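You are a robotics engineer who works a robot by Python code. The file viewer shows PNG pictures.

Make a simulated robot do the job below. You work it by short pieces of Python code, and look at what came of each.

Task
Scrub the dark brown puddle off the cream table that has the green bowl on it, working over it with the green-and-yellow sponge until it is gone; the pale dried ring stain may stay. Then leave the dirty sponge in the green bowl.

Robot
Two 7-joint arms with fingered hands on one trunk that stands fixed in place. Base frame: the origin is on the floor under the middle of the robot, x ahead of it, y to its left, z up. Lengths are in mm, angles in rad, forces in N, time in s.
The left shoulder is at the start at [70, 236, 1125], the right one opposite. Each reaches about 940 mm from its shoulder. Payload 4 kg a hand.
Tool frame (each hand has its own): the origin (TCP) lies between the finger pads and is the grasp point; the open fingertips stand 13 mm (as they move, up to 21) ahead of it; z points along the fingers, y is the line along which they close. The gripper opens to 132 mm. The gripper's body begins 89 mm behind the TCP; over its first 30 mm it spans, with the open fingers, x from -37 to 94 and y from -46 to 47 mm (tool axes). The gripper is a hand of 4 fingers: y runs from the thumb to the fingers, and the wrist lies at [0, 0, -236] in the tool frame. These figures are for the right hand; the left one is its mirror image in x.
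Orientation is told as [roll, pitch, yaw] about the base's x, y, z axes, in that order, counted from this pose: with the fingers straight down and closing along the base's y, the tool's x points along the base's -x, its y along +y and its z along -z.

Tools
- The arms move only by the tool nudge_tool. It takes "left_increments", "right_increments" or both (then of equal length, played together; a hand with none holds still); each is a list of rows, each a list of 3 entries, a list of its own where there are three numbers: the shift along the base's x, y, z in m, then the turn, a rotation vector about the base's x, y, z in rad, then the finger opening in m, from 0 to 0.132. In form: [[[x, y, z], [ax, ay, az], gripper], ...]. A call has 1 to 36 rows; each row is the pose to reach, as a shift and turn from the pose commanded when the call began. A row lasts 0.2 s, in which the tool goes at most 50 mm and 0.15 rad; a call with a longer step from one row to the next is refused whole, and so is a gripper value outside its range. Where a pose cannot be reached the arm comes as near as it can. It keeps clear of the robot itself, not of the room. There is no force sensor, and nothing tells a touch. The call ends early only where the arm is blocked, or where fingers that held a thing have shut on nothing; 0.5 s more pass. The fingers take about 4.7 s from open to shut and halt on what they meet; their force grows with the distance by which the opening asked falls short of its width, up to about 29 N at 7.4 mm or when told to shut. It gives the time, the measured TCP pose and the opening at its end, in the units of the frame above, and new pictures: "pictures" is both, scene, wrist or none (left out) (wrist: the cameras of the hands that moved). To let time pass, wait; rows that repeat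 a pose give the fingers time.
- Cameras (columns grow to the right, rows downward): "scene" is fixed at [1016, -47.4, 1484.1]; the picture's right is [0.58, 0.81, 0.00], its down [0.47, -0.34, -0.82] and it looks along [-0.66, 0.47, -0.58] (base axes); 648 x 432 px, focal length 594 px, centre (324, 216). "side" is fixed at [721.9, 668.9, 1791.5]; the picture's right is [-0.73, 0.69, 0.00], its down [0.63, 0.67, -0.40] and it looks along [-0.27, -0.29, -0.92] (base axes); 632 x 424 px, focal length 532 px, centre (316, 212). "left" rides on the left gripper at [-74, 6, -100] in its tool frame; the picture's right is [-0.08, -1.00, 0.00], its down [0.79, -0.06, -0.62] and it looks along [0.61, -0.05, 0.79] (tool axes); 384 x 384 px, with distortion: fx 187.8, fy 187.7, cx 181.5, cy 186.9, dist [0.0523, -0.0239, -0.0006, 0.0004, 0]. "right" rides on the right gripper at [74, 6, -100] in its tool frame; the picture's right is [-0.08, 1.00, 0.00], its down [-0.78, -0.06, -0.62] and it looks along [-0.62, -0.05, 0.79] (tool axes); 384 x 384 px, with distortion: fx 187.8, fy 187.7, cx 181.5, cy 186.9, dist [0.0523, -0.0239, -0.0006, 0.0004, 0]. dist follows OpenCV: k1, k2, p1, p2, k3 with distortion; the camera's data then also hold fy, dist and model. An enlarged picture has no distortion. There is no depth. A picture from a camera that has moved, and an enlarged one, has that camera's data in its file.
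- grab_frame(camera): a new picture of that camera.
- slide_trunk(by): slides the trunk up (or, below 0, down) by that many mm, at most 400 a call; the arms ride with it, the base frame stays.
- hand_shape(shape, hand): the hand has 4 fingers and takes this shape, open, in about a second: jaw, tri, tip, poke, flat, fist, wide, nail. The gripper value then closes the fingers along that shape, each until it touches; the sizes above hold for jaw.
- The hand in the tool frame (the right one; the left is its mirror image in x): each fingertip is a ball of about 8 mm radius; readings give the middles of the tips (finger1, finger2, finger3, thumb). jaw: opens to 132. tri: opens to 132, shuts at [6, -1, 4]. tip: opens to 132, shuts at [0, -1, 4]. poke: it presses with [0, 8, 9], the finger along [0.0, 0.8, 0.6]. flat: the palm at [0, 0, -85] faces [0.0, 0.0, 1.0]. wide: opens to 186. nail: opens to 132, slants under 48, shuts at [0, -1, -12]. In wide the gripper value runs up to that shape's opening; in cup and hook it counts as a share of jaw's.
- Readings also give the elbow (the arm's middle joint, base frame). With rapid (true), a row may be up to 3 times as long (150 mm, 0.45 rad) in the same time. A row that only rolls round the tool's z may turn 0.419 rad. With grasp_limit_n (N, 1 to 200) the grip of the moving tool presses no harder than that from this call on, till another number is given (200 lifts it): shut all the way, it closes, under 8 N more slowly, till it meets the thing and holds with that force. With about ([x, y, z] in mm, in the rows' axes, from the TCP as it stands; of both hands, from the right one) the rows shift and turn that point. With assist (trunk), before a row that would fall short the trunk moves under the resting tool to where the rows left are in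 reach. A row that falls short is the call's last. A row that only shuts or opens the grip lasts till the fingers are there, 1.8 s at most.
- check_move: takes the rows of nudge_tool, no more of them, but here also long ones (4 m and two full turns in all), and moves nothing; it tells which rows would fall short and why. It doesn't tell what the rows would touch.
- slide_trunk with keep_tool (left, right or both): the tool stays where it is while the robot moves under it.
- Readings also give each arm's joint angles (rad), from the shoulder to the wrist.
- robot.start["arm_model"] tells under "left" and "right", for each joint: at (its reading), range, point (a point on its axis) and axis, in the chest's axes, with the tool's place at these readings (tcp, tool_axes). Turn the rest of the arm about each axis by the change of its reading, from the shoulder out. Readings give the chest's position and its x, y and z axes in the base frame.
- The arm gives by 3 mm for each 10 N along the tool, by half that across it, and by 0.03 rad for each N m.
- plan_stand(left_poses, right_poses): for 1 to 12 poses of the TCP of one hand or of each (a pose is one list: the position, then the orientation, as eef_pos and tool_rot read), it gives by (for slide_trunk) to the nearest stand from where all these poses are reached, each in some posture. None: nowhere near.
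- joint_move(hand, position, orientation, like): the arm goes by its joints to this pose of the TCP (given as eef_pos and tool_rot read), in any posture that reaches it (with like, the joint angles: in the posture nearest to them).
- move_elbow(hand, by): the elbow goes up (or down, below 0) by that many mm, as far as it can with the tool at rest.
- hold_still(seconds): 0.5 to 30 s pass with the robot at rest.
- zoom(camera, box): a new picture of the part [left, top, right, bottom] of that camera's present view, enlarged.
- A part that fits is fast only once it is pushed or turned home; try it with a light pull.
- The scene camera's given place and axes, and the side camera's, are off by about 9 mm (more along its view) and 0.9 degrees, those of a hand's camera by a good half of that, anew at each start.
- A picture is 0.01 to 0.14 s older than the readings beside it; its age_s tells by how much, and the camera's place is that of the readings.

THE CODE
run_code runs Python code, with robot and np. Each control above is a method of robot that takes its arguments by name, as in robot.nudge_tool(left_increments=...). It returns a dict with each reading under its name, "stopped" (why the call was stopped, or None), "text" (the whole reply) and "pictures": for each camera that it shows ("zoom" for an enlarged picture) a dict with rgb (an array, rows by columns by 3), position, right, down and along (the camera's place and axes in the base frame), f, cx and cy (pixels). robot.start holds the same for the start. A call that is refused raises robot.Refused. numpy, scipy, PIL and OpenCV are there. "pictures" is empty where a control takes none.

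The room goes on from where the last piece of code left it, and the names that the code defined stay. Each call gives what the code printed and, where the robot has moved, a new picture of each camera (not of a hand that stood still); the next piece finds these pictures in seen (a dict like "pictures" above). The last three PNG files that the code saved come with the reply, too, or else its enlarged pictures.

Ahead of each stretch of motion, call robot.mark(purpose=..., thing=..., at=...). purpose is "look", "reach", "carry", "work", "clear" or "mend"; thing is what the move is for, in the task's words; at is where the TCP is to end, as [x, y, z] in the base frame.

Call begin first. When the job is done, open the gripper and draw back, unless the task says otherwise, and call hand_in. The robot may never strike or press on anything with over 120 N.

Request:
begin()

```text
The code runs in /workdir/runs/start0.
clock: 0.0
left_eef_pos: [399.7, 433.3, 1094.5]
left_tool_rot: [-0.003, 0.0, 0.001]
left_width: 131.6
left_shape: jaw
left_fingertips: [[-22.7, 73.9, 5.0], [0.0, 73.4, 4.9], [23.2, 74.2, 4.6], [0.6, -76.1, 3.9]]
left_joint angles: [0.035, 2.499, 0.11, 1.915, -1.281, 0.906, -2.618]
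left_elbow: [89.5, 441.8, 1406.1]
right_eef_pos: [558.7, 24.6, 1124.1]
right_tool_rot: [-0.002, 0.002, 0.0]
right_width: 132.0
right_shape: jaw
right_fingertips: [[23.3, 74.1, 5.2], [-0.6, 73.9, 5.5], [-22.6, 74.3, 5.4], [-0.1, -75.1, 4.9]]
right_joint angles: [2.459, -0.251, -2.325, 0.955, -1.464, 1.234, 0.906]
right_elbow: [293.3, -127.1, 1367.9]
trunk travel left (down, up): [-604.0, 336.0]
chest position: [2.5, 2.1, 1123.5]
chest axes: [[1.0, -0.0002, -0.0029], [0.0002, 1.0, -0.0019], [0.0029, 0.0019, 1.0]]
at 0 s; pictures: scene, right, left, side
```

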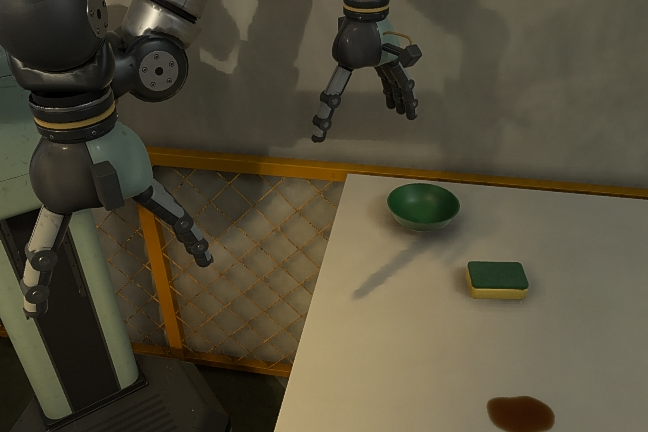

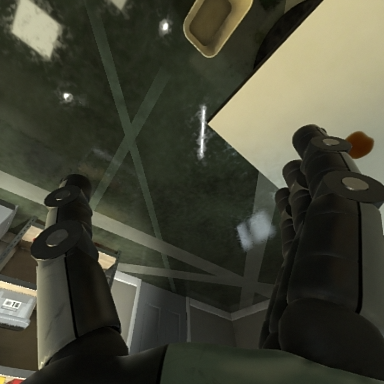

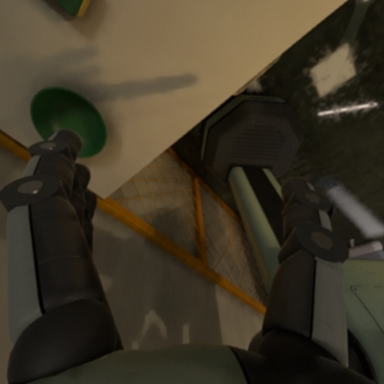

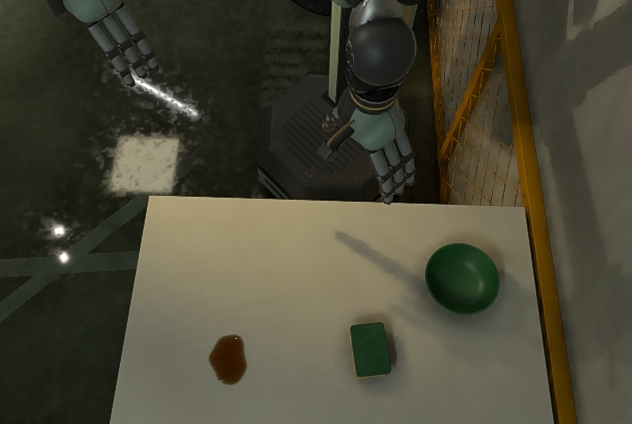

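```python
import numpy as np, cv2
from PIL import Image
S=robot.start
print(S.keys())
for k,v in S['pictures'].items():
    print(k,{a:(b if a!='rgb' else b.shape) for a,b in v.items()})
print(S['arm_model'])
z1=robot.zoom(camera='side',box=[330,300,420,390])
z2=robot.zoom(camera='scene',box=[450,235,546,315])
z3=robot.zoom(camera='side',box=[170,310,290,410])
for z in (z1,z2,z3):
    print(z['text']); print({a:(b if a!='rgb' else b.shape) for a,b in z['pictures']['zoom'].items()})
```

```text
dict_keys(['stopped', 'text', 'clock', 'left_eef_pos', 'left_tool_rot', 'left_width', 'left_shape', 'left_fingertips', 'left_joint angles', 'left_elbow', 'right_eef_pos', 'right_tool_rot', 'right_width', 'right_shape', 'right_fingertips', 'right_joint angles', 'right_elbow', 'trunk travel left (down, up)', 'chest position', 'chest axes', 'pictures', 'arm_model'])
scene {'position': array([1016. ,  -47.4, 1484.1]), 'right': array([0.5818, 0.8133, 0.    ]), 'down': array([ 0.4702, -0.3364, -0.8159]), 'along': array([-0.6636,  0.4747, -0.5781]), 'f': 593.5, 'cx': 324.0, 'cy': 216.0, 'age_s': 0.097, 'rgb': (432, 648, 3)}
right {'position': array([ 485.4,   30.4, 1223.5]), 'right': array([ 7.77e-02,  9.97e-01, -9.00e-04]), 'down': array([ 0.7861, -0.0608,  0.6151]), 'along': array([ 0.6132, -0.0485, -0.7885]), 'f': 187.8, 'cx': 181.5, 'cy': 186.9, 'fy': 187.7, 'dist': array([ 0.0523, -0.0239, -0.0006,  0.0004,  0.    ]), 'model': 'radial', 'age_s': 0.044, 'rgb': (384, 384, 3)}
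left {'position': array([ 473.7,  438.3, 1195.2]), 'right': array([ 7.630e-02, -9.971e-01,  9.000e-04]), 'down': array([-0.7848, -0.0595,  0.617 ]), 'along': array([-0.6151, -0.0478, -0.787 ]), 'f': 187.8, 'cx': 181.5, 'cy': 186.9, 'fy': 187.7, 'dist': array([ 0.0523, -0.0239, -0.0006,  0.0004,  0.    ]), 'model': 'radial', 'age_s': 0.03, 'rgb': (384, 384, 3)}
side {'position': array([ 721.9,  668.9, 1791.5]), 'right': array([-0.7255,  0.6882,  0.    ]), 'down': array([ 0.631 ,  0.6652, -0.3993]), 'along': array([-0.2748, -0.2897, -0.9168]), 'f': 531.7, 'cx': 316.0, 'cy': 212.0, 'age_s': 0.062, 'rgb': (424, 632, 3)}
{'left': {'at': [0.03578, 2.49984, 0.11013, 1.91463, -1.2816, 0.90565, -2.61817], 'range': [[-1.15192, 2.96706], [-0.40143, 2.56563], [-2.56563, 2.56563], [0.03491, 2.51327], [-1.46608, 1.46608], [-2.00713, 2.00713], [-3.00197, 3.00197]], 'point': [[66.8, 160.2, 0.8], [66.8, 233.4, 0.9], [63.6, 295.6, 84.4], [87.1, 438.1, 282.6], [360.9, 375.1, 259.1], [392.0, 428.7, 211.0], [392.3, 428.9, 156.0]], 'axis': [[0.0, -1.0, -0.0019], [0.9993, -0.0001, 0.0386], [0.0309, -0.5971, -0.8016], [0.1328, 0.7973, -0.5888], [-0.3048, -0.5324, -0.7897], [-0.866, 0.5, -0.0028], [-0.0048, -0.0027, 1.0]], 'slides': [False, False, False, False, False, False, False], 'tcp': [393.2, 429.4, -25.4], 'tool_axes': [[-1.0, 0.0001, -0.0048], [0.0001, 1.0, 0.0027], [0.0048, 0.0027, -1.0]]}, 'right': {'at': [2.45865, -0.2515, -2.32443, 0.95539, -1.46433, 1.2336, 0.90565], 'range': [[-1.15192, 2.96706], [-0.40143, 2.56563], [-2.56563, 2.56563], [0.03491, 2.51327], [-1.46608, 1.46608], [-2.00713, 2.00713], [-3.00197, 3.00197]], 'point': [[66.8, -164.3, 0.2], [66.8, -237.6, 0.0], [130.3, -211.8, 78.5], [291.5, -129.4, 243.9], [493.7, 66.0, 264.9], [552.0, 20.3, 239.1], [552.3, 20.4, 184.1]],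 'axis': [[0.0, -1.0, -0.0019], [0.7775, 0.0012, -0.6289], [0.6091, 0.2475, 0.7535], [-0.674, 0.6622, 0.3274], [0.2561, -0.2062, 0.9444], [0.6174, 0.7867, 0.0043], [0.0045, 0.002, -1.0]], 'slides': [False, False, False, False, False, False, False], 'tcp': [553.1, 20.8, 2.8], 'tool_axes': [[-1.0, 0.0003, -0.0045], [0.0003, 1.0, 0.002], [0.0045, 0.002, -1.0]]}}
4.71 times; it has an f, cx and cy of its own
{'position': array([ 721.9,  668.9, 1791.5]), 'right': array([-0.7255,  0.6882,  0.    ]), 'down': array([ 0.631 ,  0.6652, -0.3993]), 'along': array([-0.2748, -0.2897, -0.9168]), 'f': 2504.8, 'cx': 38.0, 'cy': -414.6, 'age_s': 0.062, 'rgb': (424, 632, 3)}
5.40 times; it has an f, cx and cy of its own
{'position': array([1016. ,  -47.4, 1484.1]), 'right': array([0.5818, 0.8133, 0.    ]), 'down': array([ 0.4702, -0.3364, -0.8159]), 'along': array([-0.6636,  0.4747, -0.5781]), 'f': 3204.7, 'cx': -615.6, 'cy': -102.6, 'age_s': 0.097, 'rgb': (432, 648, 3)}
4.24 times; it has an f, cx and cy of its own
{'position': array([ 721.9,  668.9, 1791.5]), 'right': array([-0.7255,  0.6882,  0.    ]), 'down': array([ 0.631 ,  0.6652, -0.3993]), 'along': array([-0.2748, -0.2897, -0.9168]), 'f': 2254.3, 'cx': 680.6, 'cy': -415.5, 'age_s': 0.062, 'rgb': (424, 632, 3)}
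at 0 s; pictures: 002_zoom.png, 003_zoom.png, 004_zoom.png
```

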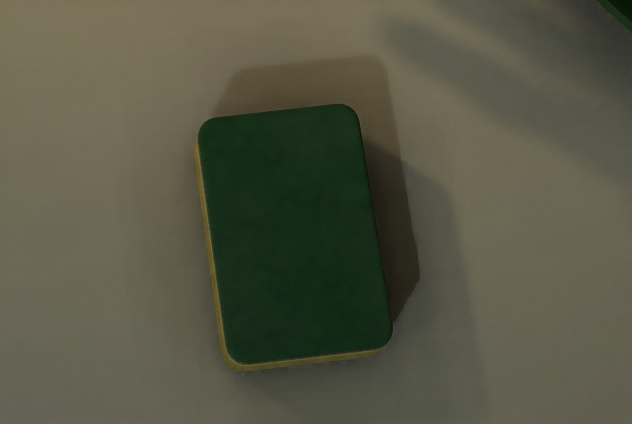

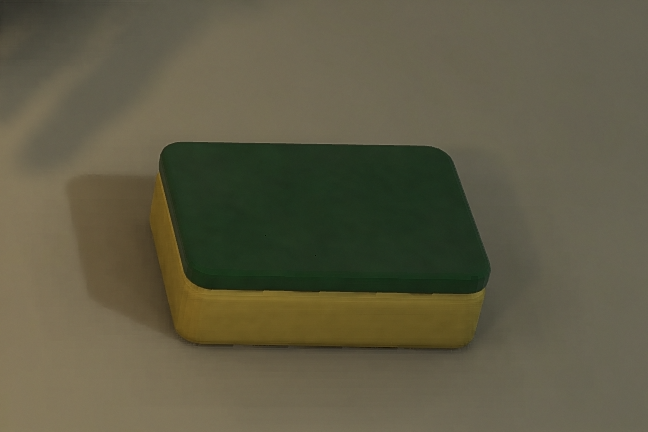

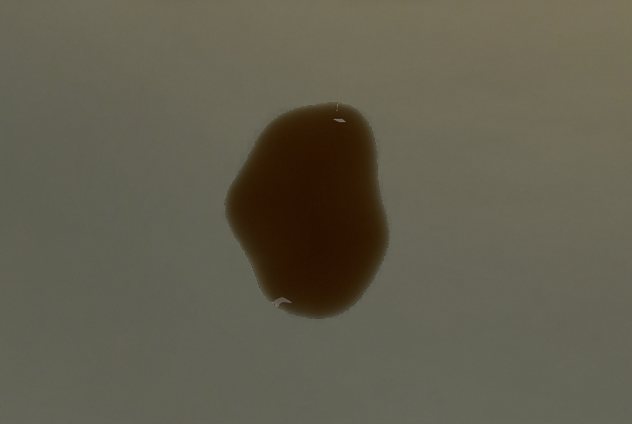

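```python
def ray(c,u,v):
    if 'dist' in c and c.get('dist') is not None:
        K=np.array([[c['f'],0,c['cx']],[0,c.get('fy',c['f']),c['cy']],[0,0,1]])
        x,y=cv2.undistortPoints(np.array([[[u,v]]],float),K,np.array(c['dist'],float))[0,0]
    else:
        x,y=(u-c['cx'])/c['f'],(v-c['cy'])/c['f']
    d=c['along']+x*c['right']+y*c['down']
    return np.array(c['position'],float),d/np.linalg.norm(d)
def tri(*rs):
    A=np.zeros((3,3));b=np.zeros(3)
    for p,d in rs:
        M=np.eye(3)-np.outer(d,d);A+=M;b+=M@p
    x=np.linalg.solve(A,b)
    return x.round(1),[round(float(np.linalg.norm(np.cross(x-p,d))),1) for p,d in rs]
def onz(c,u,v,z):
    p,d=ray(c,u,v);return p+d*(z-p[2])/d[2]
def proj(c,P):
    q=np.array(P,float)-c['position'];x,y,z=q@c['right'],q@c['down'],q@c['along']
    x/=z;y/=z
    if c.get('dist') is not None:
        k1,k2,p1,p2,k3=c['dist'];r=x*x+y*y;s=1+k1*r+k2*r*r
        x,y=x*s+2*p1*x*y+p2*(r+2*x*x),y*s+p1*(r+2*y*y)+2*p2*x*y
    return np.array([c['cx']+c['f']*x,c['cy']+c.get('fy',c['f'])*y])
P=S['pictures']
a=z1['pictures']['zoom'];b=z2['pictures']['zoom']
# sponge top corners (virtual)
sa=[(195,121),(357,102),(395,345),(229,366)]
sb=[(188,275),(157,141),(446,146),(494,279)]
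for u,v in zip(sa,sb): print(tri(ray(a,*u),ray(b,*v)))
print('tab corner',tri(ray(P['side'],525,207),ray(P['scene'],347,173),ray(P['left'],104,198)))
print('tab corner',tri(ray(P['side'],525,207),ray(P['scene'],347,173)))
print('tab corner2',tri(ray(P['side'],149,196),ray(P['right'],208,122)))
print('puddle',tri(ray(P['side'],228,359),ray(P['scene'],521,414)),tri(ray(P['side'],228,359),ray(P['scene'],521,414),ray(P['right'],359,144)))
print('bowl',tri(ray(P['side'],462.5,278),ray(P['scene'],423.5,203)))
zs=[robot.zoom(camera='side',box=[415,230,515,325]),robot.zoom(camera='scene',box=[370,165,480,245]),robot.zoom(camera='left',box=[0,0,200,220])]
for z in zs: print({a:(b if a!='rgb' else b.shape) for a,b in z['pictures']['zoom'].items()})
```

```text
(array([553.7, 573.4, 826.5]), [11.1, 11.1])
(array([504.1, 611.5, 828.2]), [11.6, 11.6])
(array([560. , 683.2, 829. ]), [12.2, 12.2])
(array([609.3, 645.9, 827.5]), [11.9, 11.9])
tab corner (array([115.8, 639.6, 802.2]), [6.3, 16.3, 15.0])
tab corner (array([120.7, 646.1, 805.8]), [9.5, 9.5])
tab corner2 (array([646.2,  79.6, 775.3]), [2.1, 2.1])
puddle (array([751.5, 460.5, 796.3]), [11.4, 11.4]) (array([744.5, 463. , 777.1]), [11.2, 17.9, 11.6])
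bowl (array([344.9, 657.1, 845.1]), [11.6, 11.6])
{'position': array([ 721.9,  668.9, 1791.5]), 'right': array([-0.7255,  0.6882,  0.    ]), 'down': array([ 0.631 ,  0.6652, -0.3993]), 'along': array([-0.2748, -0.2897, -0.9168]), 'f': 2372.9, 'cx': -349.0, 'cy': -80.3, 'age_s': 0.062, 'rgb': (424, 632, 3)}
{'position': array([1016. ,  -47.4, 1484.1]), 'right': array([0.5818, 0.8133, 0.    ]), 'down': array([ 0.4702, -0.3364, -0.8159]), 'along': array([-0.6636,  0.4747, -0.5781]), 'f': 3204.7, 'cx': -221.4, 'cy': 275.4, 'age_s': 0.097, 'rgb': (432, 648, 3)}
{'position': array([ 473.7,  438.3, 1195.2]), 'right': array([ 7.630e-02, -9.971e-01,  9.000e-04]), 'down': array([-0.7848, -0.0595,  0.617 ]), 'along': array([-0.6151, -0.0478, -0.787 ]), 'f': 332.1, 'cx': 333.9, 'cy': 325.4, 'age_s': 0.03, 'rgb': (384, 384, 3)}
at 0 s; pictures: 005_zoom.png, 006_zoom.png, 007_zoom.png
```

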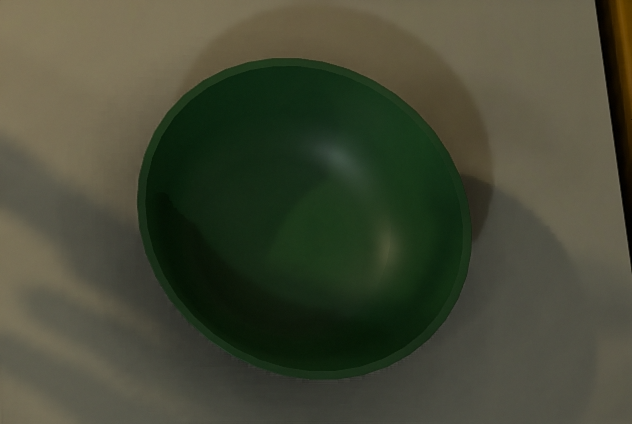

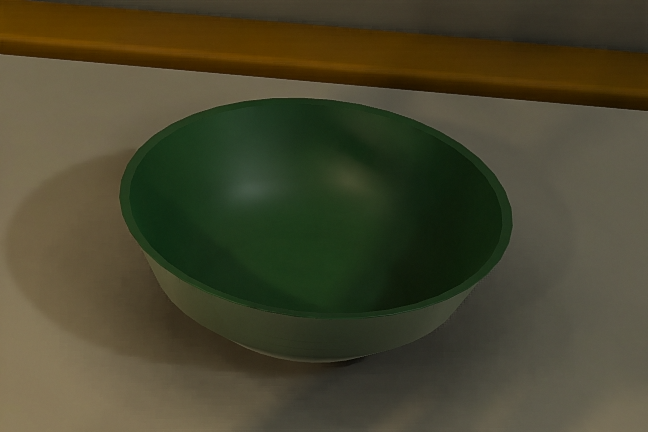

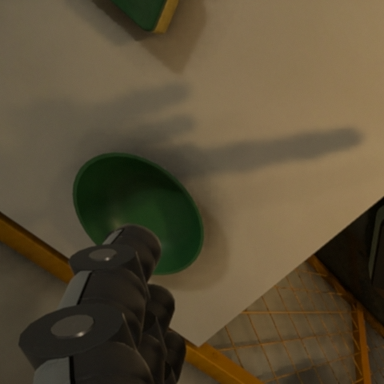

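```python
from scipy.spatial.transform import Rotation as Rot
R0=np.diag([-1.,1,-1])
def Rtool(rpy): return Rot.from_euler('xyz',rpy).as_matrix()@R0
def tips(r,h):
    return np.array(r[h+'_eef_pos'])+np.array(r[h+'_fingertips'])@Rtool(r[h+'_tool_rot']).T
def bright(im,g=0.6): return (255*(im/255.)**g).astype(np.uint8)
Z={}
def mk(cam,box,pts):
    z=robot.zoom(camera=cam,box=box)['pictures']['zoom']
    im=bright(z['rgb']).copy()
    for p in pts:
        q=proj(z,p);print(cam,p.round(1),q.round(1), round(z['f']*8/((p-z['position'])@z['along']),1))
        cv2.circle(im,tuple(int(round(t)) for t in q),2,(255,0,0),-1)
    return z,im
tl,tr=tips(S,'left'),tips(S,'right')
Z['sl'],i1=mk('scene',[300,70,430,155],tl)
Z['sr1'],i2=mk('scene',[140,205,250,280],tr)
Z['sr2'],i3=mk('scene',[0,255,110,330],tr)
Z['dl'],i4=mk('side',[355,150,445,215],tl)
Z['dr'],i5=mk('side',[95,35,185,100],tr)
Image.fromarray(np.vstack([i1,i2])).save('a.png');Image.fromarray(i3).save('b.png');Image.fromarray(np.vstack([i4,i5])).save('c.png')
```

```text
scene [ 422.3  507.2 1089.3] [472.6 252.2] 26.7
scene [ 399.6  506.7 1089.4] [422.  225.3] 26.3
scene [ 376.4  507.5 1089.7] [375.3 197.1] 25.8
scene [ 399.2  357.2 1090.8] [ 13.2 356.2] 28.6
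scene [ 535.4   98.7 1118.8] [150.  194.1] 45.6
scene [ 559.3   98.5 1118.5] [205.8 265.5] 46.8
scene [ 581.3   98.9 1118.5] [262.7 331.7] 48.0
scene [ 558.8  -50.5 1119.4] [-723.1  621.1] 53.3
scene [ 535.4   98.7 1118.8] [949.2 -93.9] 45.6
scene [ 559.3   98.5 1118.5] [1005.   -22.5] 46.8
scene [ 581.3   98.9 1118.5] [1061.9   43.7] 48.0
scene [ 558.8  -50.5 1119.4] [ 76.1 333.1] 53.3
side [ 422.3  507.2 1089.3] [244.  331.8] 35.9
side [ 399.6  506.7 1089.4] [311.8 266.9] 35.6
side [ 376.4  507.5 1089.7] [384.5 205. ] 35.3
side [ 399.2  357.2 1090.8] [-149.1 -149.6] 33.8
side [ 535.4   98.7 1118.8] [393.9 204. ] 33.3
side [ 559.3   98.5 1118.5] [312.6 260.1] 33.5
side [ 581.3   98.9 1118.5] [237.6 313. ] 33.8
side [ 558.8  -50.5 1119.4] [-38.7 -94.2] 31.9
at 0 s; pictures: a.png, b.png, c.png
```

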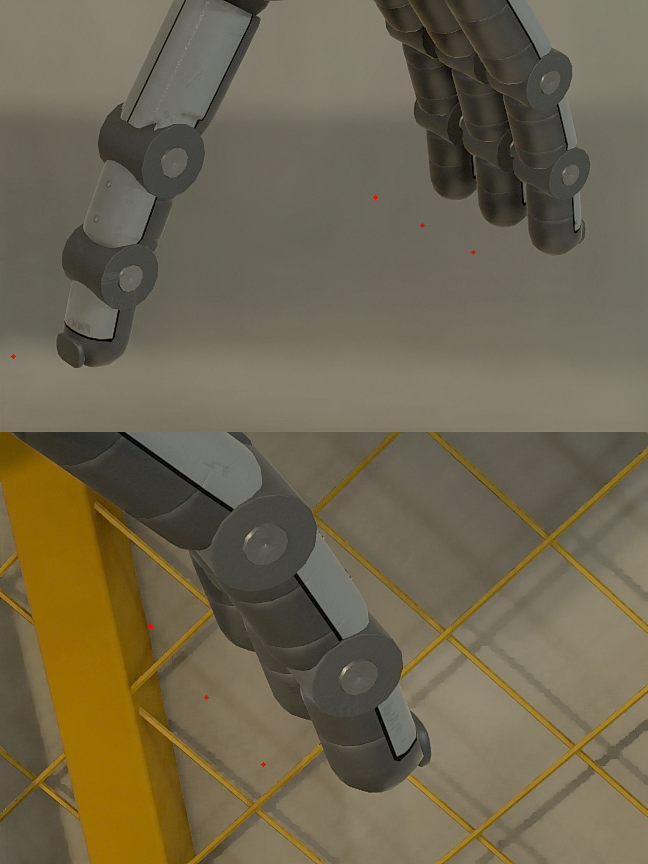

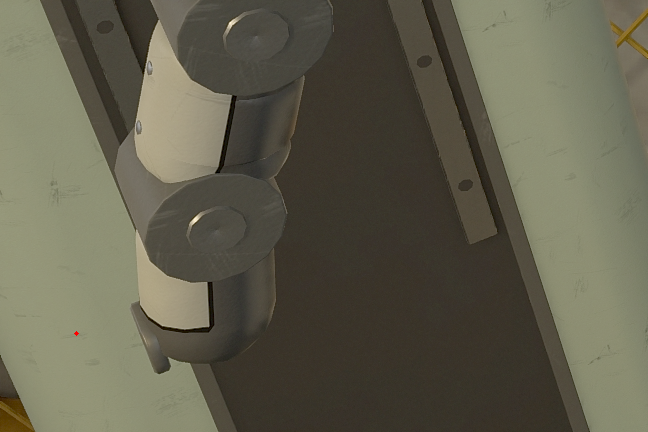

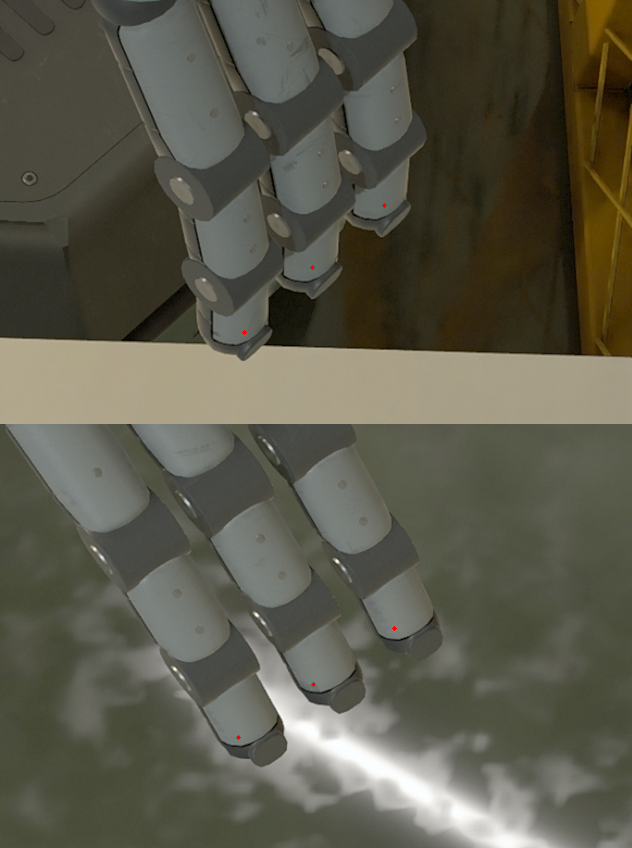

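```python
from scipy.optimize import least_squares
def adj(c,x):
    c=dict(c);Rm=Rot.from_rotvec(x[3:]).as_matrix()
    B=np.array([c['right'],c['down'],c['along']]).T
    B2=B@Rm
    c['position']=c['position']+B@x[:3];c['right'],c['down'],c['along']=B2.T
    return c
names=['scene','side','left','right']
known=[('scene',Z['sl'],tl[0],(553,229)),('scene',Z['sl'],tl[1],(503,201)),('scene',Z['sl'],tl[2],(453,174)),('scene',Z['sl'],tl[3],(98,338)),
('scene',Z['sr1'],tr[2],(371,313)),('scene',Z['sr2'],tr[3],(213,302)),
('side',Z['dl'],tl[0],(231,320)),('side',Z['dl'],tl[1],(302,257)),('side',Z['dl'],tl[2],(373,196)),
('side',Z['dr'],tr[0],(402,199)),('side',Z['dr'],tr[1],(325,254)),('side',Z['dr'],tr[2],(246,307))]
zl=zs[2]['pictures']['zoom']
# (group, obs)
free=[('top',[('side',a,u),('scene',b,v)]) for u,v in zip(sa,sb)]
free+=[('tab',[('side',P['side'],(525,207)),('scene',P['scene'],(347,173)),('left',zl,(198,346))]),
('tab',[('side',P['side'],(149,196)),('right',P['right'],(208,122))]),
('tab',[('side',P['side'],(228,359.5)),('scene',P['scene'],(521,414)),('right',P['right'],(359,144))])]
def res(x):
    cs={n:x[6*i:6*i+6] for i,n in enumerate(names)};r=[]
    for n in names:
        s=1 if n in('scene','side') else .6
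        r+=list(cs[n][:3]/(np.array([6,6,10])*s))+list(cs[n][3:]/(0.011*s))
    for n,c,p,uv in known:
        c2=adj(c,cs[n]);d=(p-c2['position'])@c2['along']
        r+=list((proj(c2,p)-uv)*d/c['f']/1.5)
    zz={'tab':x[24],'top':x[25]}
    for i,(g,obs) in enumerate(free):
        p=np.array([x[26+2*i],x[27+2*i],zz[g]])
        for n,c,uv in obs:
            c2=adj(c,cs[n]);d=(p-c2['position'])@c2['along']
            r+=list((proj(c2,p)-uv)/max(0.8,1.0*c['f']/d))
    return np.array(r)
x0=np.r_[np.zeros(24),795,825,np.concatenate([onz(o[0][1],*o[0][2],800)[:2] for g,o in free])]
sol=least_squares(res,x0,x_scale='jac');X=sol.x
np.set_printoptions(suppress=True,precision=3,linewidth=150)
print(X[:24].reshape(4,6),X[24:26],X[26:].reshape(-1,2),sol.fun.round(1))
print(np.sqrt(np.diag(np.linalg.inv(sol.jac.T@sol.jac)))[24:])
C={n:X[6*i:6*i+6] for i,n in enumerate(names)}
sp=X[26:34].reshape(4,2);print(sp.mean(0),[np.linalg.norm(sp[i]-sp[(i+1)%4]) for i in range(4)],[np.degrees(np.arctan2(*(sp[(i+1)%4]-sp[i])[::-1])) for i in range(4)])
```

```text
[[-6.539  0.487 -0.563 -0.006 -0.02   0.003]
 [ 0.612  4.973 -8.113  0.003  0.001 -0.005]
 [-1.344 -1.362 -1.32   0.003 -0.003  0.001]
 [-0.909  2.042  3.378 -0.004 -0.004  0.004]] [771.766 800.44 ] [[538.541 570.174]
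 [486.576 609.334]
 [543.403 683.999]
 [595.005 645.709]
 [ 84.813 643.096]
 [650.48   78.486]
 [743.086 456.785]] [-1.1  0.1 -0.1 -0.6 -1.8  0.3  0.1  0.8 -0.8  0.3  0.1 -0.4 -0.4 -0.4 -0.2  0.4 -0.4  0.2 -0.3  0.6  0.6 -0.6 -0.6  0.7  0.1  0.  -0.2  0.3  0.4
  0.1 -0.6 -0.4  0.5 -0.6 -0.3  0.5  0.3  0.4 -0.3  0.3 -0.1  0.3  0.1 -0.1 -0.5 -0.1  0.2 -0.3  0.  -0.2  0.2 -0.  -0.1  0.3 -0.2 -0.1 -0.1  0.2
 -0.2 -0.1  0.  -0.   0.   0.   0.  -0.6  0.3  0.1 -0.1 -0.1 -0.1  0.1  0.  -0.2  0.5 -0.1 -0.   0.1 -0.2  0.5]
[2.852 2.561 1.636 1.544 1.78  1.646 1.659 1.852 1.544 1.745 3.932 2.486 2.184 2.229 1.561 1.763]
[540.881 627.304] [np.float64(65.06829799065136), np.float64(93.83127571966406), np.float64(64.25623874668075), np.float64(94.30717409750957)] [np.float64(142.99879270568044), np.float64(52.72541672609849), np.float64(-36.57653736193144), np.float64(-126.77876794219239)]
at 0 s; pictures: none, as the robot has not moved
```

```python
ZT=X[24]
def cam(c,n): return adj(c,C[n])
c=cam(z3['pictures']['zoom'],'side');im=c['rgb'].astype(int)
m=((im[...,2]<45)).astype(np.uint8)
cn=max(cv2.findContours(m,cv2.RETR_EXTERNAL,cv2.CHAIN_APPROX_NONE)[0],key=len)[:,0]
pud=np.array([onz(c,u,v,ZT) for u,v in cn]);print(pud.mean(0),pud.min(0),pud.max(0))
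for ang in (0,18,30,45,53):
    e=np.array([np.cos(np.radians(ang)),np.sin(np.radians(ang))]);n=np.array([-e[1],e[0]]);q=pud[:,:2]-pud.mean(0)[:2]
    print(ang,(q@e).min(),(q@e).max(),(q@n).min(),(q@n).max())
# bowl rim
c1=cam(zs[0]['pictures']['zoom'],'side');c2=cam(zs[1]['pictures']['zoom'],'scene');c3=cam(zl,'left')
r1=[(137,200),(285,58),(471,235),(325,379),(180,100),(425,338),(430,125),(187,322)]
r2=[(120,194),(300,97),(513,222),(335,319)]
def rb(x):
    return [np.linalg.norm(onz(c,u,v,x[2])[:2]-x[:2])-x[3] for c,r in((c1,r1),(c2,r2)) for u,v in r]
sb_=least_squares(rb,[330,650,820,70]);print('bowl',sb_.x,sb_.fun)
# sponge height from scene
cb=cam(b,'scene')
pt=onz(cb,340,277,X[25]);print(pt)
for h in (26,28,30,32,34): print(h,proj(cb,pt-[0,0,h]))
def pose(p,yaw,tilt):
    Rm=Rot.from_euler('z',np.radians(yaw))*Rot.from_euler('y',-np.radians(tilt))
    return list(map(float,p))+list(map(float,Rm.as_euler('xyz')))
for tilt in (0,5,10,15,20):
  for yaw in (20,40):
    out=[]
    for d in (0,15,30,45):
        p=np.array([743,457,808.])+d*np.array([np.cos(.32),np.sin(.32),0])
        r=robot.plan_stand(left_poses=[pose(p,yaw,tilt)]);out.append(r.get('by'))
    print(tilt,yaw,out)
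print(r)
Image.fromarray(bright(cv2.resize(P['side']['rgb'],None,fx=2,fy=2))).save('a.png')
```

```text
[742.781 458.165 771.766] [700.279 415.941 771.766] [779.422 499.949 771.766]
0 -42.50174784888736 36.64067448608739 -42.22365738550974 41.78423874827695
18 -46.53776035819267 40.335727299290326 -37.88200179046153 37.91529123876385
30 -47.40778616077071 42.215483275429335 -37.98847688732432 36.0631911181846
45 -46.88004948280707 44.13761017274804 -37.96170359238324 33.86401154390073
53 -45.961922247730996 44.75150171570057 -37.269259336294226 32.22655021285174
bowl [320.518 655.079 816.315  71.329] [-0.332 -0.019 -0.07  -0.31  -0.657 -1.176  0.696  0.265 -0.368  0.582  0.485  0.904]
[566.504 607.719 800.44 ]
26 [326.877 337.849]
28 [325.884 342.466]
30 [324.892 347.072]
32 [323.903 351.667]
34 [322.917 356.252]
0 20 [None, None, None, None]
0 40 [None, None, None, None]
5 20 [None, None, None, None]
5 40 [None, None, None, None]
10 20 [0.0, None, None, None]
10 40 [-100.0, None, None, None]
15 20 [-100.0, 0.0, None, None]
15 40 [0.0, 0.0, None, None]
20 20 [-100.0, -100.0, -100.0, -100.0]
20 40 [-100.0, -100.0, -100.0, None]
{'stopped': None, 'text': 'by: None', 'by': None, 'pictures': {}}
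at 0 s; pictures: scene, side, a.png
```

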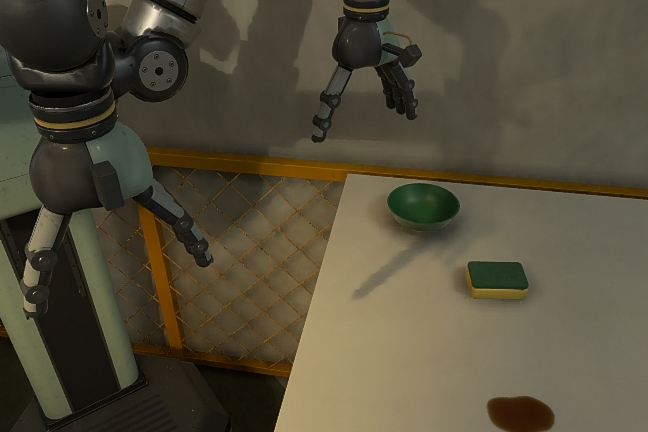

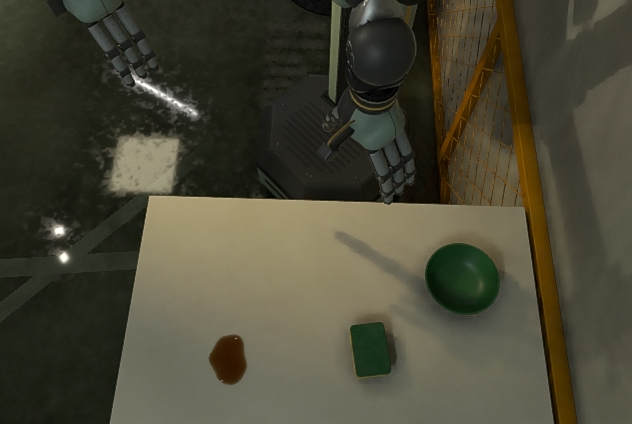

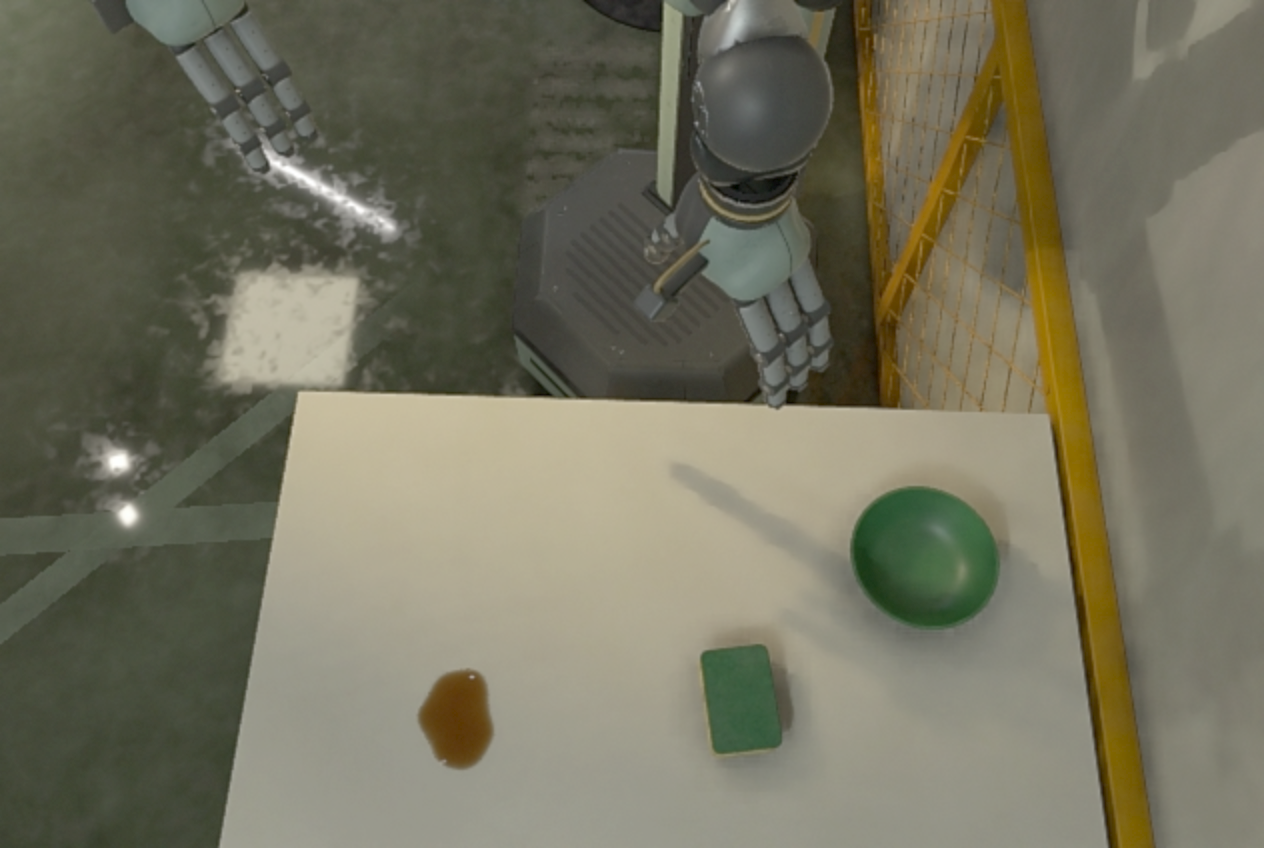

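```python
AM=S['arm_model']['left']
def fk(q):
    pts=np.array(AM['point'],float);ax=np.array(AM['axis'],float);tcp=np.array(AM['tcp'],float);Rt=np.array(AM['tool_axes'],float).T
    for i in range(7):
        Rm=Rot.from_rotvec(ax[i]/np.linalg.norm(ax[i])*(q[i]-AM['at'][i])).as_matrix();o=pts[i].copy()
        pts[i+1:]=(pts[i+1:]-o)@Rm.T+o;ax[i+1:]=ax[i+1:]@Rm.T;tcp=Rm@(tcp-o)+o;Rt=Rm@Rt
    return tcp,Rt,pts
for q4 in (0.035,0.2,0.3,0.4,0.5,0.6,0.8,1.0):
    q=np.array(AM['at']);q[3]=q4;t,Rt,pts=fk(q);print(q4,np.linalg.norm(t-236*Rt[:,2]-pts[1]))
def RR(yaw,tilt): return Rot.from_euler('z',np.radians(yaw))*Rot.from_euler('y',-np.radians(tilt))
cur_p=np.array(S['left_eef_pos']);cur_R=Rot.from_euler('xyz',S['left_tool_rot'])
def row(p,Rm,g): return [list(map(float,(np.array(p)-cur_p)/1000)),list(map(float,(Rm*cur_R.inv()).as_rotvec())),float(g)/1000]
for T in (16,18):
    rows=[row([515,595,900],RR(53,T),95),row([533,617,803],RR(53,T),95),row([533,617,850],RR(53,T),95),row([715,490,830],RR(25,T),95),row([715,490,800],RR(25,T),95),row([750,415,800],RR(25,T),95),row([770,420,800],RR(25,T),95),row([735,500,800],RR(25,T),95),row([700,480,880],RR(25,T),95),row([320,655,880],RR(53,T),95),row([320,655,820],RR(53,T),95)]
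    print(robot.check_move(left_increments=rows)['text'])
```

```text
0.035 655.4347519742328
0.2 657.4301200139747
0.3 656.5012820694312
0.4 653.9608802354787
0.5 649.8156081010991
0.6 644.0763994900217
0.8 627.8810378906148
1.0 605.5465716274119
left hand would fall short: row 5, 6, 7, 8 (row 5: joint 1, 2 at its end (1 is at the shoulder); short by 21.0 mm and 0.0 rad; another posture of the arm reaches the last pose; with assist the robot looks for a place from which the rows are in reach)
left fingertips at the last pose, as now bent (base frame): [[274.0, 717.0, 823.0], [260.0, 700.0, 817.0], [247.0, 682.0, 811.0], [380.0, 609.0, 818.0]]
left hand would fall short: row 5, 6, 7, 8 (row 5: joint 1, 2 at its end (1 is at the shoulder); short by 6.0 mm and 0.0 rad; another posture of the arm reaches the last pose; with assist the robot looks for a place from which the rows are in reach)
left fingertips at the last pose, as now bent (base frame): [[274.0, 717.0, 824.0], [260.0, 700.0, 817.0], [247.0, 682.0, 810.0], [380.0, 609.0, 818.0]]
at 0 s; pictures: scene, side
```

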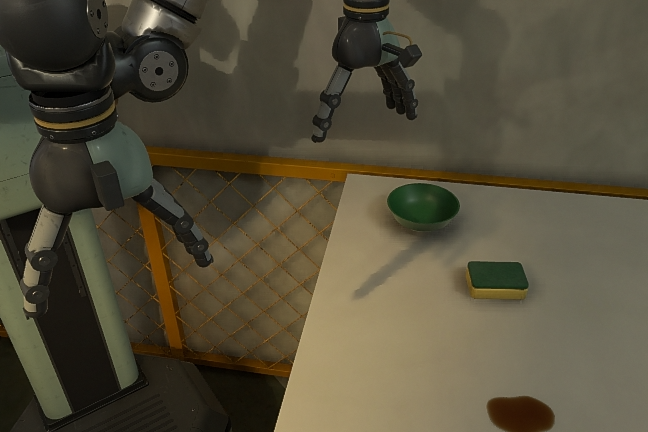

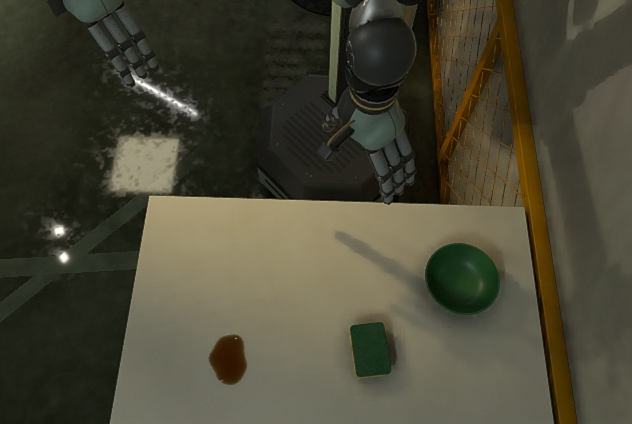

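```python
CH=np.array(S['chest position']);CA=np.array(S['chest axes']).T
lo,hi=np.array(AM['range']).T
_p=np.array(AM['point'],float);_a=np.array(AM['axis'],float);_a/=np.linalg.norm(_a,axis=1)[:,None];_at=np.array(AM['at'])
def rod(a,t):
    K=np.array([[0,-a[2],a[1]],[a[2],0,-a[0]],[-a[1],a[0],0]]);return np.eye(3)+np.sin(t)*K+(1-np.cos(t))*K@K
def FK(q,dz=0):
    Rm=CA.copy();t=CH+[0,0,dz];pts=[]
    for i in range(7):
        pts.append(Rm@_p[i]+t);Ri=rod(_a[i],q[i]-_at[i]);t=t+Rm@(_p[i]-Ri@_p[i]);Rm=Rm@Ri
    return Rm@np.array(AM['tcp'])+t,Rm@np.array(AM['tool_axes']).T,np.array(pts)
def IK(p,Rm,q0,dz=0,w=0.3):
    Rt=Rm.as_matrix()@R0
    def f(q):
        t,Rr,_=FK(q,dz);return np.r_[t-p,300*Rot.from_matrix(Rr@Rt.T).as_rotvec(),w*(q-q0)]
    s=least_squares(f,np.clip(q0,lo+.051,hi-.051),bounds=(lo+.05,hi-.05),max_nfev=60);return s.x,np.linalg.norm(s.fun[:6])
print(FK(_at)[0])
rng=np.random.default_rng(0)
for nm,p,Rm,dz in (('pud',[748,460,800],RR(25,17),-100),('pre',[515,595,900],RR(53,17),-100),('bowl',[320,655,820],RR(53,17),-100)):
    L=[]
    for k in range(30):
        q,e=IK(np.array(p,float),Rm,rng.uniform(lo,hi),dz)
        if e<1:L.append(q)
    print(nm)
    for q in sorted(L,key=lambda q:q[0]): print(q.round(2),FK(q,dz)[2][3].round(0))
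```

```text
[ 395.712  431.373 1096.144]
pud
[ 1.05  0.29  0.01  1.    0.37 -1.78  1.41] [373. 336. 885.]
[ 1.05  0.28  0.23  0.99 -0.41 -1.78  2.03] [373. 339. 886.]
[ 1.06  0.28  0.25  0.97 -0.49 -1.78  2.09] [374. 340. 888.]
[ 1.08  0.29  0.27  0.94 -0.62 -1.78  2.2 ] [375. 342. 894.]
[ 1.14  0.31  0.3   0.84 -0.9  -1.76  2.45] [380. 350. 912.]
[ 1.26  0.39  0.19  0.61 -1.24 -1.64  2.81] [383. 372. 956.]
[ 1.34  0.44 -0.01  0.48 -1.34 -1.47  2.95] [383. 383. 983.]
[ 1.69  0.25  1.35  0.08  1.41 -0.15  0.13] [ 396.  349. 1069.]
[ 1.7   0.46 -1.57  0.32 -1.42 -0.11 -2.86] [ 392.  361. 1066.]
[ 1.7   0.46 -1.57  0.32 -1.42 -0.11 -2.86] [ 392.  361. 1066.]
[ 1.71  0.12  1.63  0.44  1.37  0.09 -0.14] [ 408.  307. 1070.]
[ 1.75  0.48 -1.81  0.44 -1.37  0.09 -2.73] [ 388.  369. 1073.]
[ 1.79  0.49 -1.99  0.53 -1.31  0.23 -2.63] [ 384.  375. 1082.]
[ 1.82  0.08  2.02  0.67  1.17  0.42 -0.42] [ 406.  290. 1097.]
[ 2.    0.11  2.48  0.92  0.69  0.69 -0.88] [ 392.  291. 1145.]
[ 2.01  0.11  2.52  0.94  0.64  0.7  -0.92] [ 390.  293. 1148.]
pre
[-0.31  2.46 -0.11  1.62 -0.87  0.52 -1.75] [ 180.  456. 1270.]
[-0.31  2.43 -0.07  1.61 -0.93  0.5  -1.78] [ 178.  464. 1264.]
[-0.31  2.45 -0.09  1.62 -0.9   0.51 -1.76] [ 179.  460. 1267.]
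[ 1.96 -0.05  1.51  1.51  1.42  0.22 -0.6 ] [ 392.  249. 1157.]
[ 1.96 -0.05  1.51  1.51  1.42  0.22 -0.6 ] [ 392.  249. 1157.]
[ 2.1  -0.06  1.7   1.56  1.22  0.36 -0.68] [ 372.  247. 1197.]
[ 2.14 -0.05  1.75  1.57  1.16  0.39 -0.71] [ 366.  248. 1207.]
[ 2.6   0.15  2.37  1.68  0.26  0.65 -1.16] [ 265.  309. 1303.]
bowl
[ 0.08  2.52 -0.85  2.04 -0.46  0.3  -1.87] [  68.  458. 1292.]
[ 0.08  2.52 -0.85  2.04 -0.46  0.3  -1.87] [  68.  458. 1292.]
[ 0.21  2.42 -0.81  2.03 -0.65  0.27 -1.93] [  39.  482. 1269.]
[ 0.31  2.35 -0.79  2.02 -0.79  0.24 -1.98] [  21.  499. 1247.]
[ 0.37  2.3  -0.78  2.01 -0.87  0.22 -2.  ] [  12.  509. 1232.]
[ 0.54  2.19 -0.78  1.99 -1.07  0.16 -2.06] [  -6.  531. 1193.]
[ 0.65  2.12 -0.79  1.98 -1.18  0.12 -2.1 ] [ -12.  543. 1167.]
[ 0.75  2.07 -0.81  1.97 -1.27  0.08 -2.12] [ -15.  551. 1146.]
[ 0.89  2.01 -0.86  1.96 -1.38  0.03 -2.14] [ -17.  560. 1120.]
[ 0.95  1.99 -0.88  1.95 -1.42  0.02 -2.15] [ -17.  563. 1109.]
[ 0.95  1.99 -0.88  1.95 -1.42  0.02 -2.15] [ -17.  563. 1109.]
[ 1.87  0.18  1.46  1.95  1.42  0.02 -1.25] [ 389.  329. 1127.]
[ 1.87  0.18  1.46  1.95  1.42  0.02 -1.25] [ 389.  329. 1127.]
[ 1.89  0.18  1.47  1.95  1.39  0.03 -1.25] [ 387.  328. 1134.]
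[ 2.03  0.17  1.57  1.98  1.22  0.1  -1.29] [ 371.  325. 1175.]
[ 2.4   0.21  1.82  2.02  0.76  0.24 -1.43] [ 302.  336. 1264.]
at 0 s; pictures: none, as the robot has not moved
```

```python
cs=cam(P['side'],'side');cc=cam(P['scene'],'scene');cl=cam(P['left'],'left')
def w(p): return (p[1]-p[0])/2**.5
print('table edge',w([84.8,643.1]))
for uv in ((441,200),(432,60)): p=onz(cs,*uv,0);print(p,w(p))
for uv in ((150,352),(280,372)): p=onz(cc,*uv,0);print(p,w(p))
def plane(c,u1,u2):
    p,d1=ray(c,*u1);_,d2=ray(c,*u2);n=np.cross(d1,d2);n/=np.linalg.norm(n);return n,n@p
n1,d1=plane(cs,(512,0),(577,423));n2,d2=plane(cc,(150,147),(647,189))
for xx in (0,200,400):
    yz=np.linalg.solve([n1[1:],n2[1:]],[d1-n1[0]*xx,d2-n2[0]*xx]);print('rail top back',xx,yz,w([xx,yz[0]]))
from scipy.optimize import minimize
def maxreach(q0,dz,yaw,T,side=0,mg=0.03):
    Rt=RR(yaw,T).as_matrix()@R0;e=np.array([np.cos(.32),np.sin(.32),0]);n=np.array([-e[1],e[0],0])
    def con(x):
        t,Rr,_=FK(x[:7],dz);return np.r_[(t-(np.array([743,458,803])+100*x[7]*e+side*n))/100,Rot.from_matrix(Rr@Rt.T).as_rotvec()]
    s=minimize(lambda x:-x[7],np.r_[q0,-.5],constraints={'type':'eq','fun':con},bounds=list(zip(lo+mg,hi-mg))+[(-3,3)],method='SLSQP')
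    return round(100*s.x[7],1),s.x[:7].round(2),s.success
for T in (18,24):
  for dz in (0,-50,-100,-150,-200,-250):
    print(T,dz,maxreach([-1.1,2.5,0.3,1.0,-1.0,0.5,-1.5],dz,20,T))
```

```text
table edge 394.7777159364495
[-191.102  387.788    0.   ] 409.33662546058093
[-655.471  -70.994    0.   ] 413.2878913508979
[-404.716  212.661    0.   ] 436.5511553383436
[-87.972 516.73    0.   ] 427.5883438801974
rail top back 0 [613.335 773.805] 433.6932416415194
rail top back 200 [813.544 772.278] 433.8411290910036
rail top back 400 [1013.753  770.751] 433.9890165404878
18 0 (np.float64(-47.3), array([-1.12,  2.54,  0.48,  1.25, -0.69,  0.32, -2.06]), True)
18 -50 (np.float64(-26.0), array([-1.12,  2.54,  0.6 ,  1.12, -0.86,  0.38, -2.2 ]), True)
18 -100 (np.float64(-16.8), array([-1.12,  2.54,  0.76,  1.  , -1.05,  0.39, -2.35]), True)
18 -150 (np.float64(-18.0), array([-1.12,  2.54,  0.94,  0.89, -1.25,  0.33, -2.5 ]), True)
18 -200 (np.float64(-28.3), array([-1.11,  2.54,  1.14,  0.81, -1.44,  0.23, -2.62]), True)
18 -250 (np.float64(-53.0), array([-0.94,  2.54,  0.96,  0.94, -1.44,  0.36, -2.54]), True)
24 0 (np.float64(-26.9), array([-1.12,  2.54,  0.45,  1.27, -0.61,  0.21, -2.02]), True)
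24 -50 (np.float64(-2.0), array([-1.12,  2.54,  0.57,  1.13, -0.75,  0.29, -2.15]), True)
24 -100 (np.float64(10.5), array([-1.12,  2.54,  0.72,  1.01, -0.92,  0.32, -2.29]), True)
24 -150 (np.float64(12.3), array([-1.12,  2.54,  0.89,  0.9 , -1.11,  0.29, -2.45]), True)
24 -200 (np.float64(4.8), array([-1.12,  2.54,  1.11,  0.81, -1.31,  0.19, -2.59]), True)
24 -250 (np.float64(-12.4), array([-1.06,  2.54,  1.19,  0.79, -1.44,  0.15, -2.63]), True)
at 0 s; pictures: none, as the robot has not moved
```

```python
for T in (26,30):
  for dz in (-110,-140):
    for yaw in (0,10,20,35):
      print(T,dz,yaw,[maxreach([-1.1,2.5,0.7,1.0,-1.0,0.3,-2.2],dz,yaw,T,side=s,mg=0.05)[0].item() for s in (-70,-45,0,45)],maxreach([-1.1,2.5,0.7,1.0,-1.0,0.3,-2.2],dz,yaw,T,side=45,mg=0.05)[1])
q=_at.copy()
for p,Rm in (([480,545,900],RR(53,29)),([536,620,803],RR(53,29)),([720,490,803],RR(15,29)),([500,590,880],RR(35,29)),([316,650,880],RR(53,29)),([316,650,825],RR(53,29))):
    q,e=IK(np.array(p,float),Rm,q,-130);el=FK(q,-130)[2][3];print(q.round(2),round(e,2),el.round(0),w(el))
```

```text
26 -110 0 [-1.2, 11.2, 28.1, 39.5] [-1.1   2.52  0.47  0.88 -0.6   0.62 -2.57]
26 -110 10 [-11.0, 3.4, 23.3, 36.9] [-1.1   2.52  0.54  0.91 -0.72  0.5  -2.46]
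26 -110 20 [-27.4, -10.2, 13.4, 29.6] [-1.1   2.52  0.61  0.95 -0.83  0.39 -2.33]
26 -110 35 [-65.5, -42.4, -11.5, 9.7] [-1.1   2.52  0.7   1.01 -1.    0.24 -2.1 ]
26 -140 0 [1.6, 13.5, 29.6, 40.5] [-1.1   2.52  0.58  0.8  -0.76  0.63 -2.69]
26 -140 10 [-7.7, 6.2, 25.2, 38.1] [-1.1   2.52  0.65  0.84 -0.86  0.5  -2.57]
26 -140 20 [-23.6, -6.9, 15.8, 31.2] [-1.1   2.52  0.72  0.88 -0.96  0.38 -2.43]
26 -140 35 [-60.6, -38.3, -8.4, 12.0] [-1.1   2.52  0.8   0.94 -1.1   0.22 -2.19]
30 -110 0 [17.6, 29.5, 45.7, 56.2] [-1.1   2.52  0.4   0.89 -0.45  0.59 -2.48]
30 -110 10 [6.8, 21.1, 40.7, 53.9] [-1.1   2.52  0.49  0.92 -0.61  0.46 -2.39]
30 -110 20 [-11.6, 5.8, 29.6, 46.0] [-1.1   2.52  0.58  0.96 -0.74  0.34 -2.28]
30 -110 35 [-56.2, -31.6, 1.0, 23.3] [-1.1   2.52  0.68  1.04 -0.94  0.17 -2.07]
30 -140 0 [21.8, 33.3, 49.0, 59.6] [-1.1   2.52  0.51  0.81 -0.6   0.62 -2.6 ]
30 -140 10 [11.6, 25.4, 44.2, 57.0] [-1.1   2.52  0.6   0.85 -0.73  0.48 -2.5 ]
30 -140 20 [-6.3, 10.5, 33.5, 49.2] [-1.1   2.52  0.68  0.89 -0.86  0.34 -2.38]
30 -140 35 [-49.6, -25.9, 5.5, 27.0] [-1.1   2.52  0.78  0.97 -1.04  0.17 -2.15]
[-0.07  2.33  0.07  1.98 -1.17  0.16 -1.61] 0.0 [ 117.  487. 1230.] 261.7988372626526
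[-0.39  2.24  0.04  1.71 -0.94  0.05 -1.75] 0.0 [ 181.  507. 1181.] 230.52254412282684
[-0.82  2.5   0.28  1.33 -0.57  0.33 -2.14] 0.01 [ 297.  435. 1166.] 97.72169583313422
[-0.02  2.42 -0.28  1.9  -0.72  0.24 -1.97] 0.0 [ 105.  473. 1247.] 259.6537291721302
[ 0.49  2.52 -0.74  2.16 -0.83  0.17 -1.94] 0.0 [ -37.  456. 1242.] 348.86626661583415
[ 0.48  2.43 -0.83  2.2  -0.78  0.02 -1.94] 0.0 [ -25.  481. 1223.] 357.75657414323166
at 0 s; pictures: none, as the robot has not moved
```

```python
from scipy.spatial.transform import Slerp
def show(r):
    print('stopped',r['stopped'],'t',r['clock'],'pos',r['left_eef_pos'],'rot',r['left_tool_rot'],'w',r['left_width'])
    print(' tips',r['left_fingertips'],'\n q',r['left_joint angles'],'elbow',r['left_elbow'],round(w(r['left_elbow'])),'chest',r['chest position'])
def sync(r):
    global cur_p,cur_R
    cur_p=np.array(r['left_eef_pos'],float);cur_R=Rot.from_euler('xyz',r['left_tool_rot'])
def ease(t): return 0.5-0.5*np.cos(np.pi*t)
def bez(ps,t):
    ps=[np.array(p,float) for p in ps]
    while len(ps)>1: ps=[(1-t)*a+t*b for a,b in zip(ps,ps[1:])]
    return ps[0]
def path(ps,R1,n,g0,g1):
    sl=Slerp([0,1],Rot.concatenate([cur_R,R1]))
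    return [(bez([cur_p]+list(ps),ease(i/n)),sl(min(1,ease(i/n))),g0+(g1-g0)*i/n) for i in range(1,n+1)]
def play(L,**kw):
    global cur_p,cur_R
    r=robot.nudge_tool(left_increments=[row(*l) for l in L],**kw)
    cur_p=np.array(L[-1][0],float);cur_R=L[-1][1];show(r);print(' cmd',cur_p,cur_R.as_euler('xyz'))
    return r
T=28
eL=np.array([np.cos(np.radians(53)),np.sin(np.radians(53)),0])
Rg=RR(53,T);zt=(Rg.as_matrix()@R0)[:,2]
grasp=np.array([541,627.3,ZT+15])-8*eL-12.5*zt
pre=grasp+[0,0,65]-25*eL
print(grasp,pre)
robot.mark(purpose='reach',thing='green-and-yellow sponge',at=grasp.round().tolist())
r=robot.hand_shape(shape='tri',hand='left');show(r)
r=robot.slide_trunk(by=-130);show(r);sync(r)
L=path([pre+[0,0,50]-30*eL,pre],Rg,13,132,92)
ck=robot.check_move(left_increments=[row(*l) for l in L]);print(ck['text'])
if 'fall short' not in ck['text']:
    r=play(L)
```

```text
[532.654 616.224 797.803] [517.608 596.258 862.803]
stopped None t 0.9 pos [399.7, 433.0, 1094.4] rot [-0.003, 0.0, 0.001] w 131.7
 tips [[-22.7, 73.9, 5.0], [0.0, 73.4, 4.9], [22.9, 98.5, -8.8], [-0.1, -75.9, 3.0]] 
 q [0.035, 2.499, 0.112, 1.915, -1.281, 0.908, -2.618] elbow [89.5, 441.8, 1406.1] 249 chest [2.5, 2.1, 1123.5]
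stopped None t 3.1 pos [399.8, 433.2, 965.8] rot [-0.003, -0.001, 0.001] w 131.7
 tips [[-22.7, 73.9, 5.0], [0.0, 73.4, 4.9], [22.5, 101.8, -12.3], [0.3, -75.8, 4.1]] 
 q [0.035, 2.501, 0.112, 1.911, -1.285, 0.908, -2.621] elbow [94.2, 440.6, 1277.3] 245 chest [3.2, 2.3, 994.9]
every row is in reach
left fingertips at the last pose, as now bent (base frame): [[471.0, 658.0, 870.0], [458.0, 642.0, 859.0], [419.0, 636.0, 863.0], [578.0, 551.0, 859.0]]
stopped None t 6.7 pos [515.3, 595.9, 863.4] rot [0.004, -0.485, 0.92] w 91.3
 tips [[-22.6, 54.0, 4.6], [0.7, 54.6, 4.9], [22.5, 101.8, -12.3], [-0.3, -56.3, 3.8]] 
 q [-0.216, 2.271, 0.049, 1.792, -1.086, 0.131, -1.742] elbow [152.4, 500.3, 1209.3] 246 chest [3.6, 1.9, 994.3]
 cmd [517.608 596.258 862.803] [ 0.    -0.489  0.925]
at 7 s; pictures: scene, right, left, side
```

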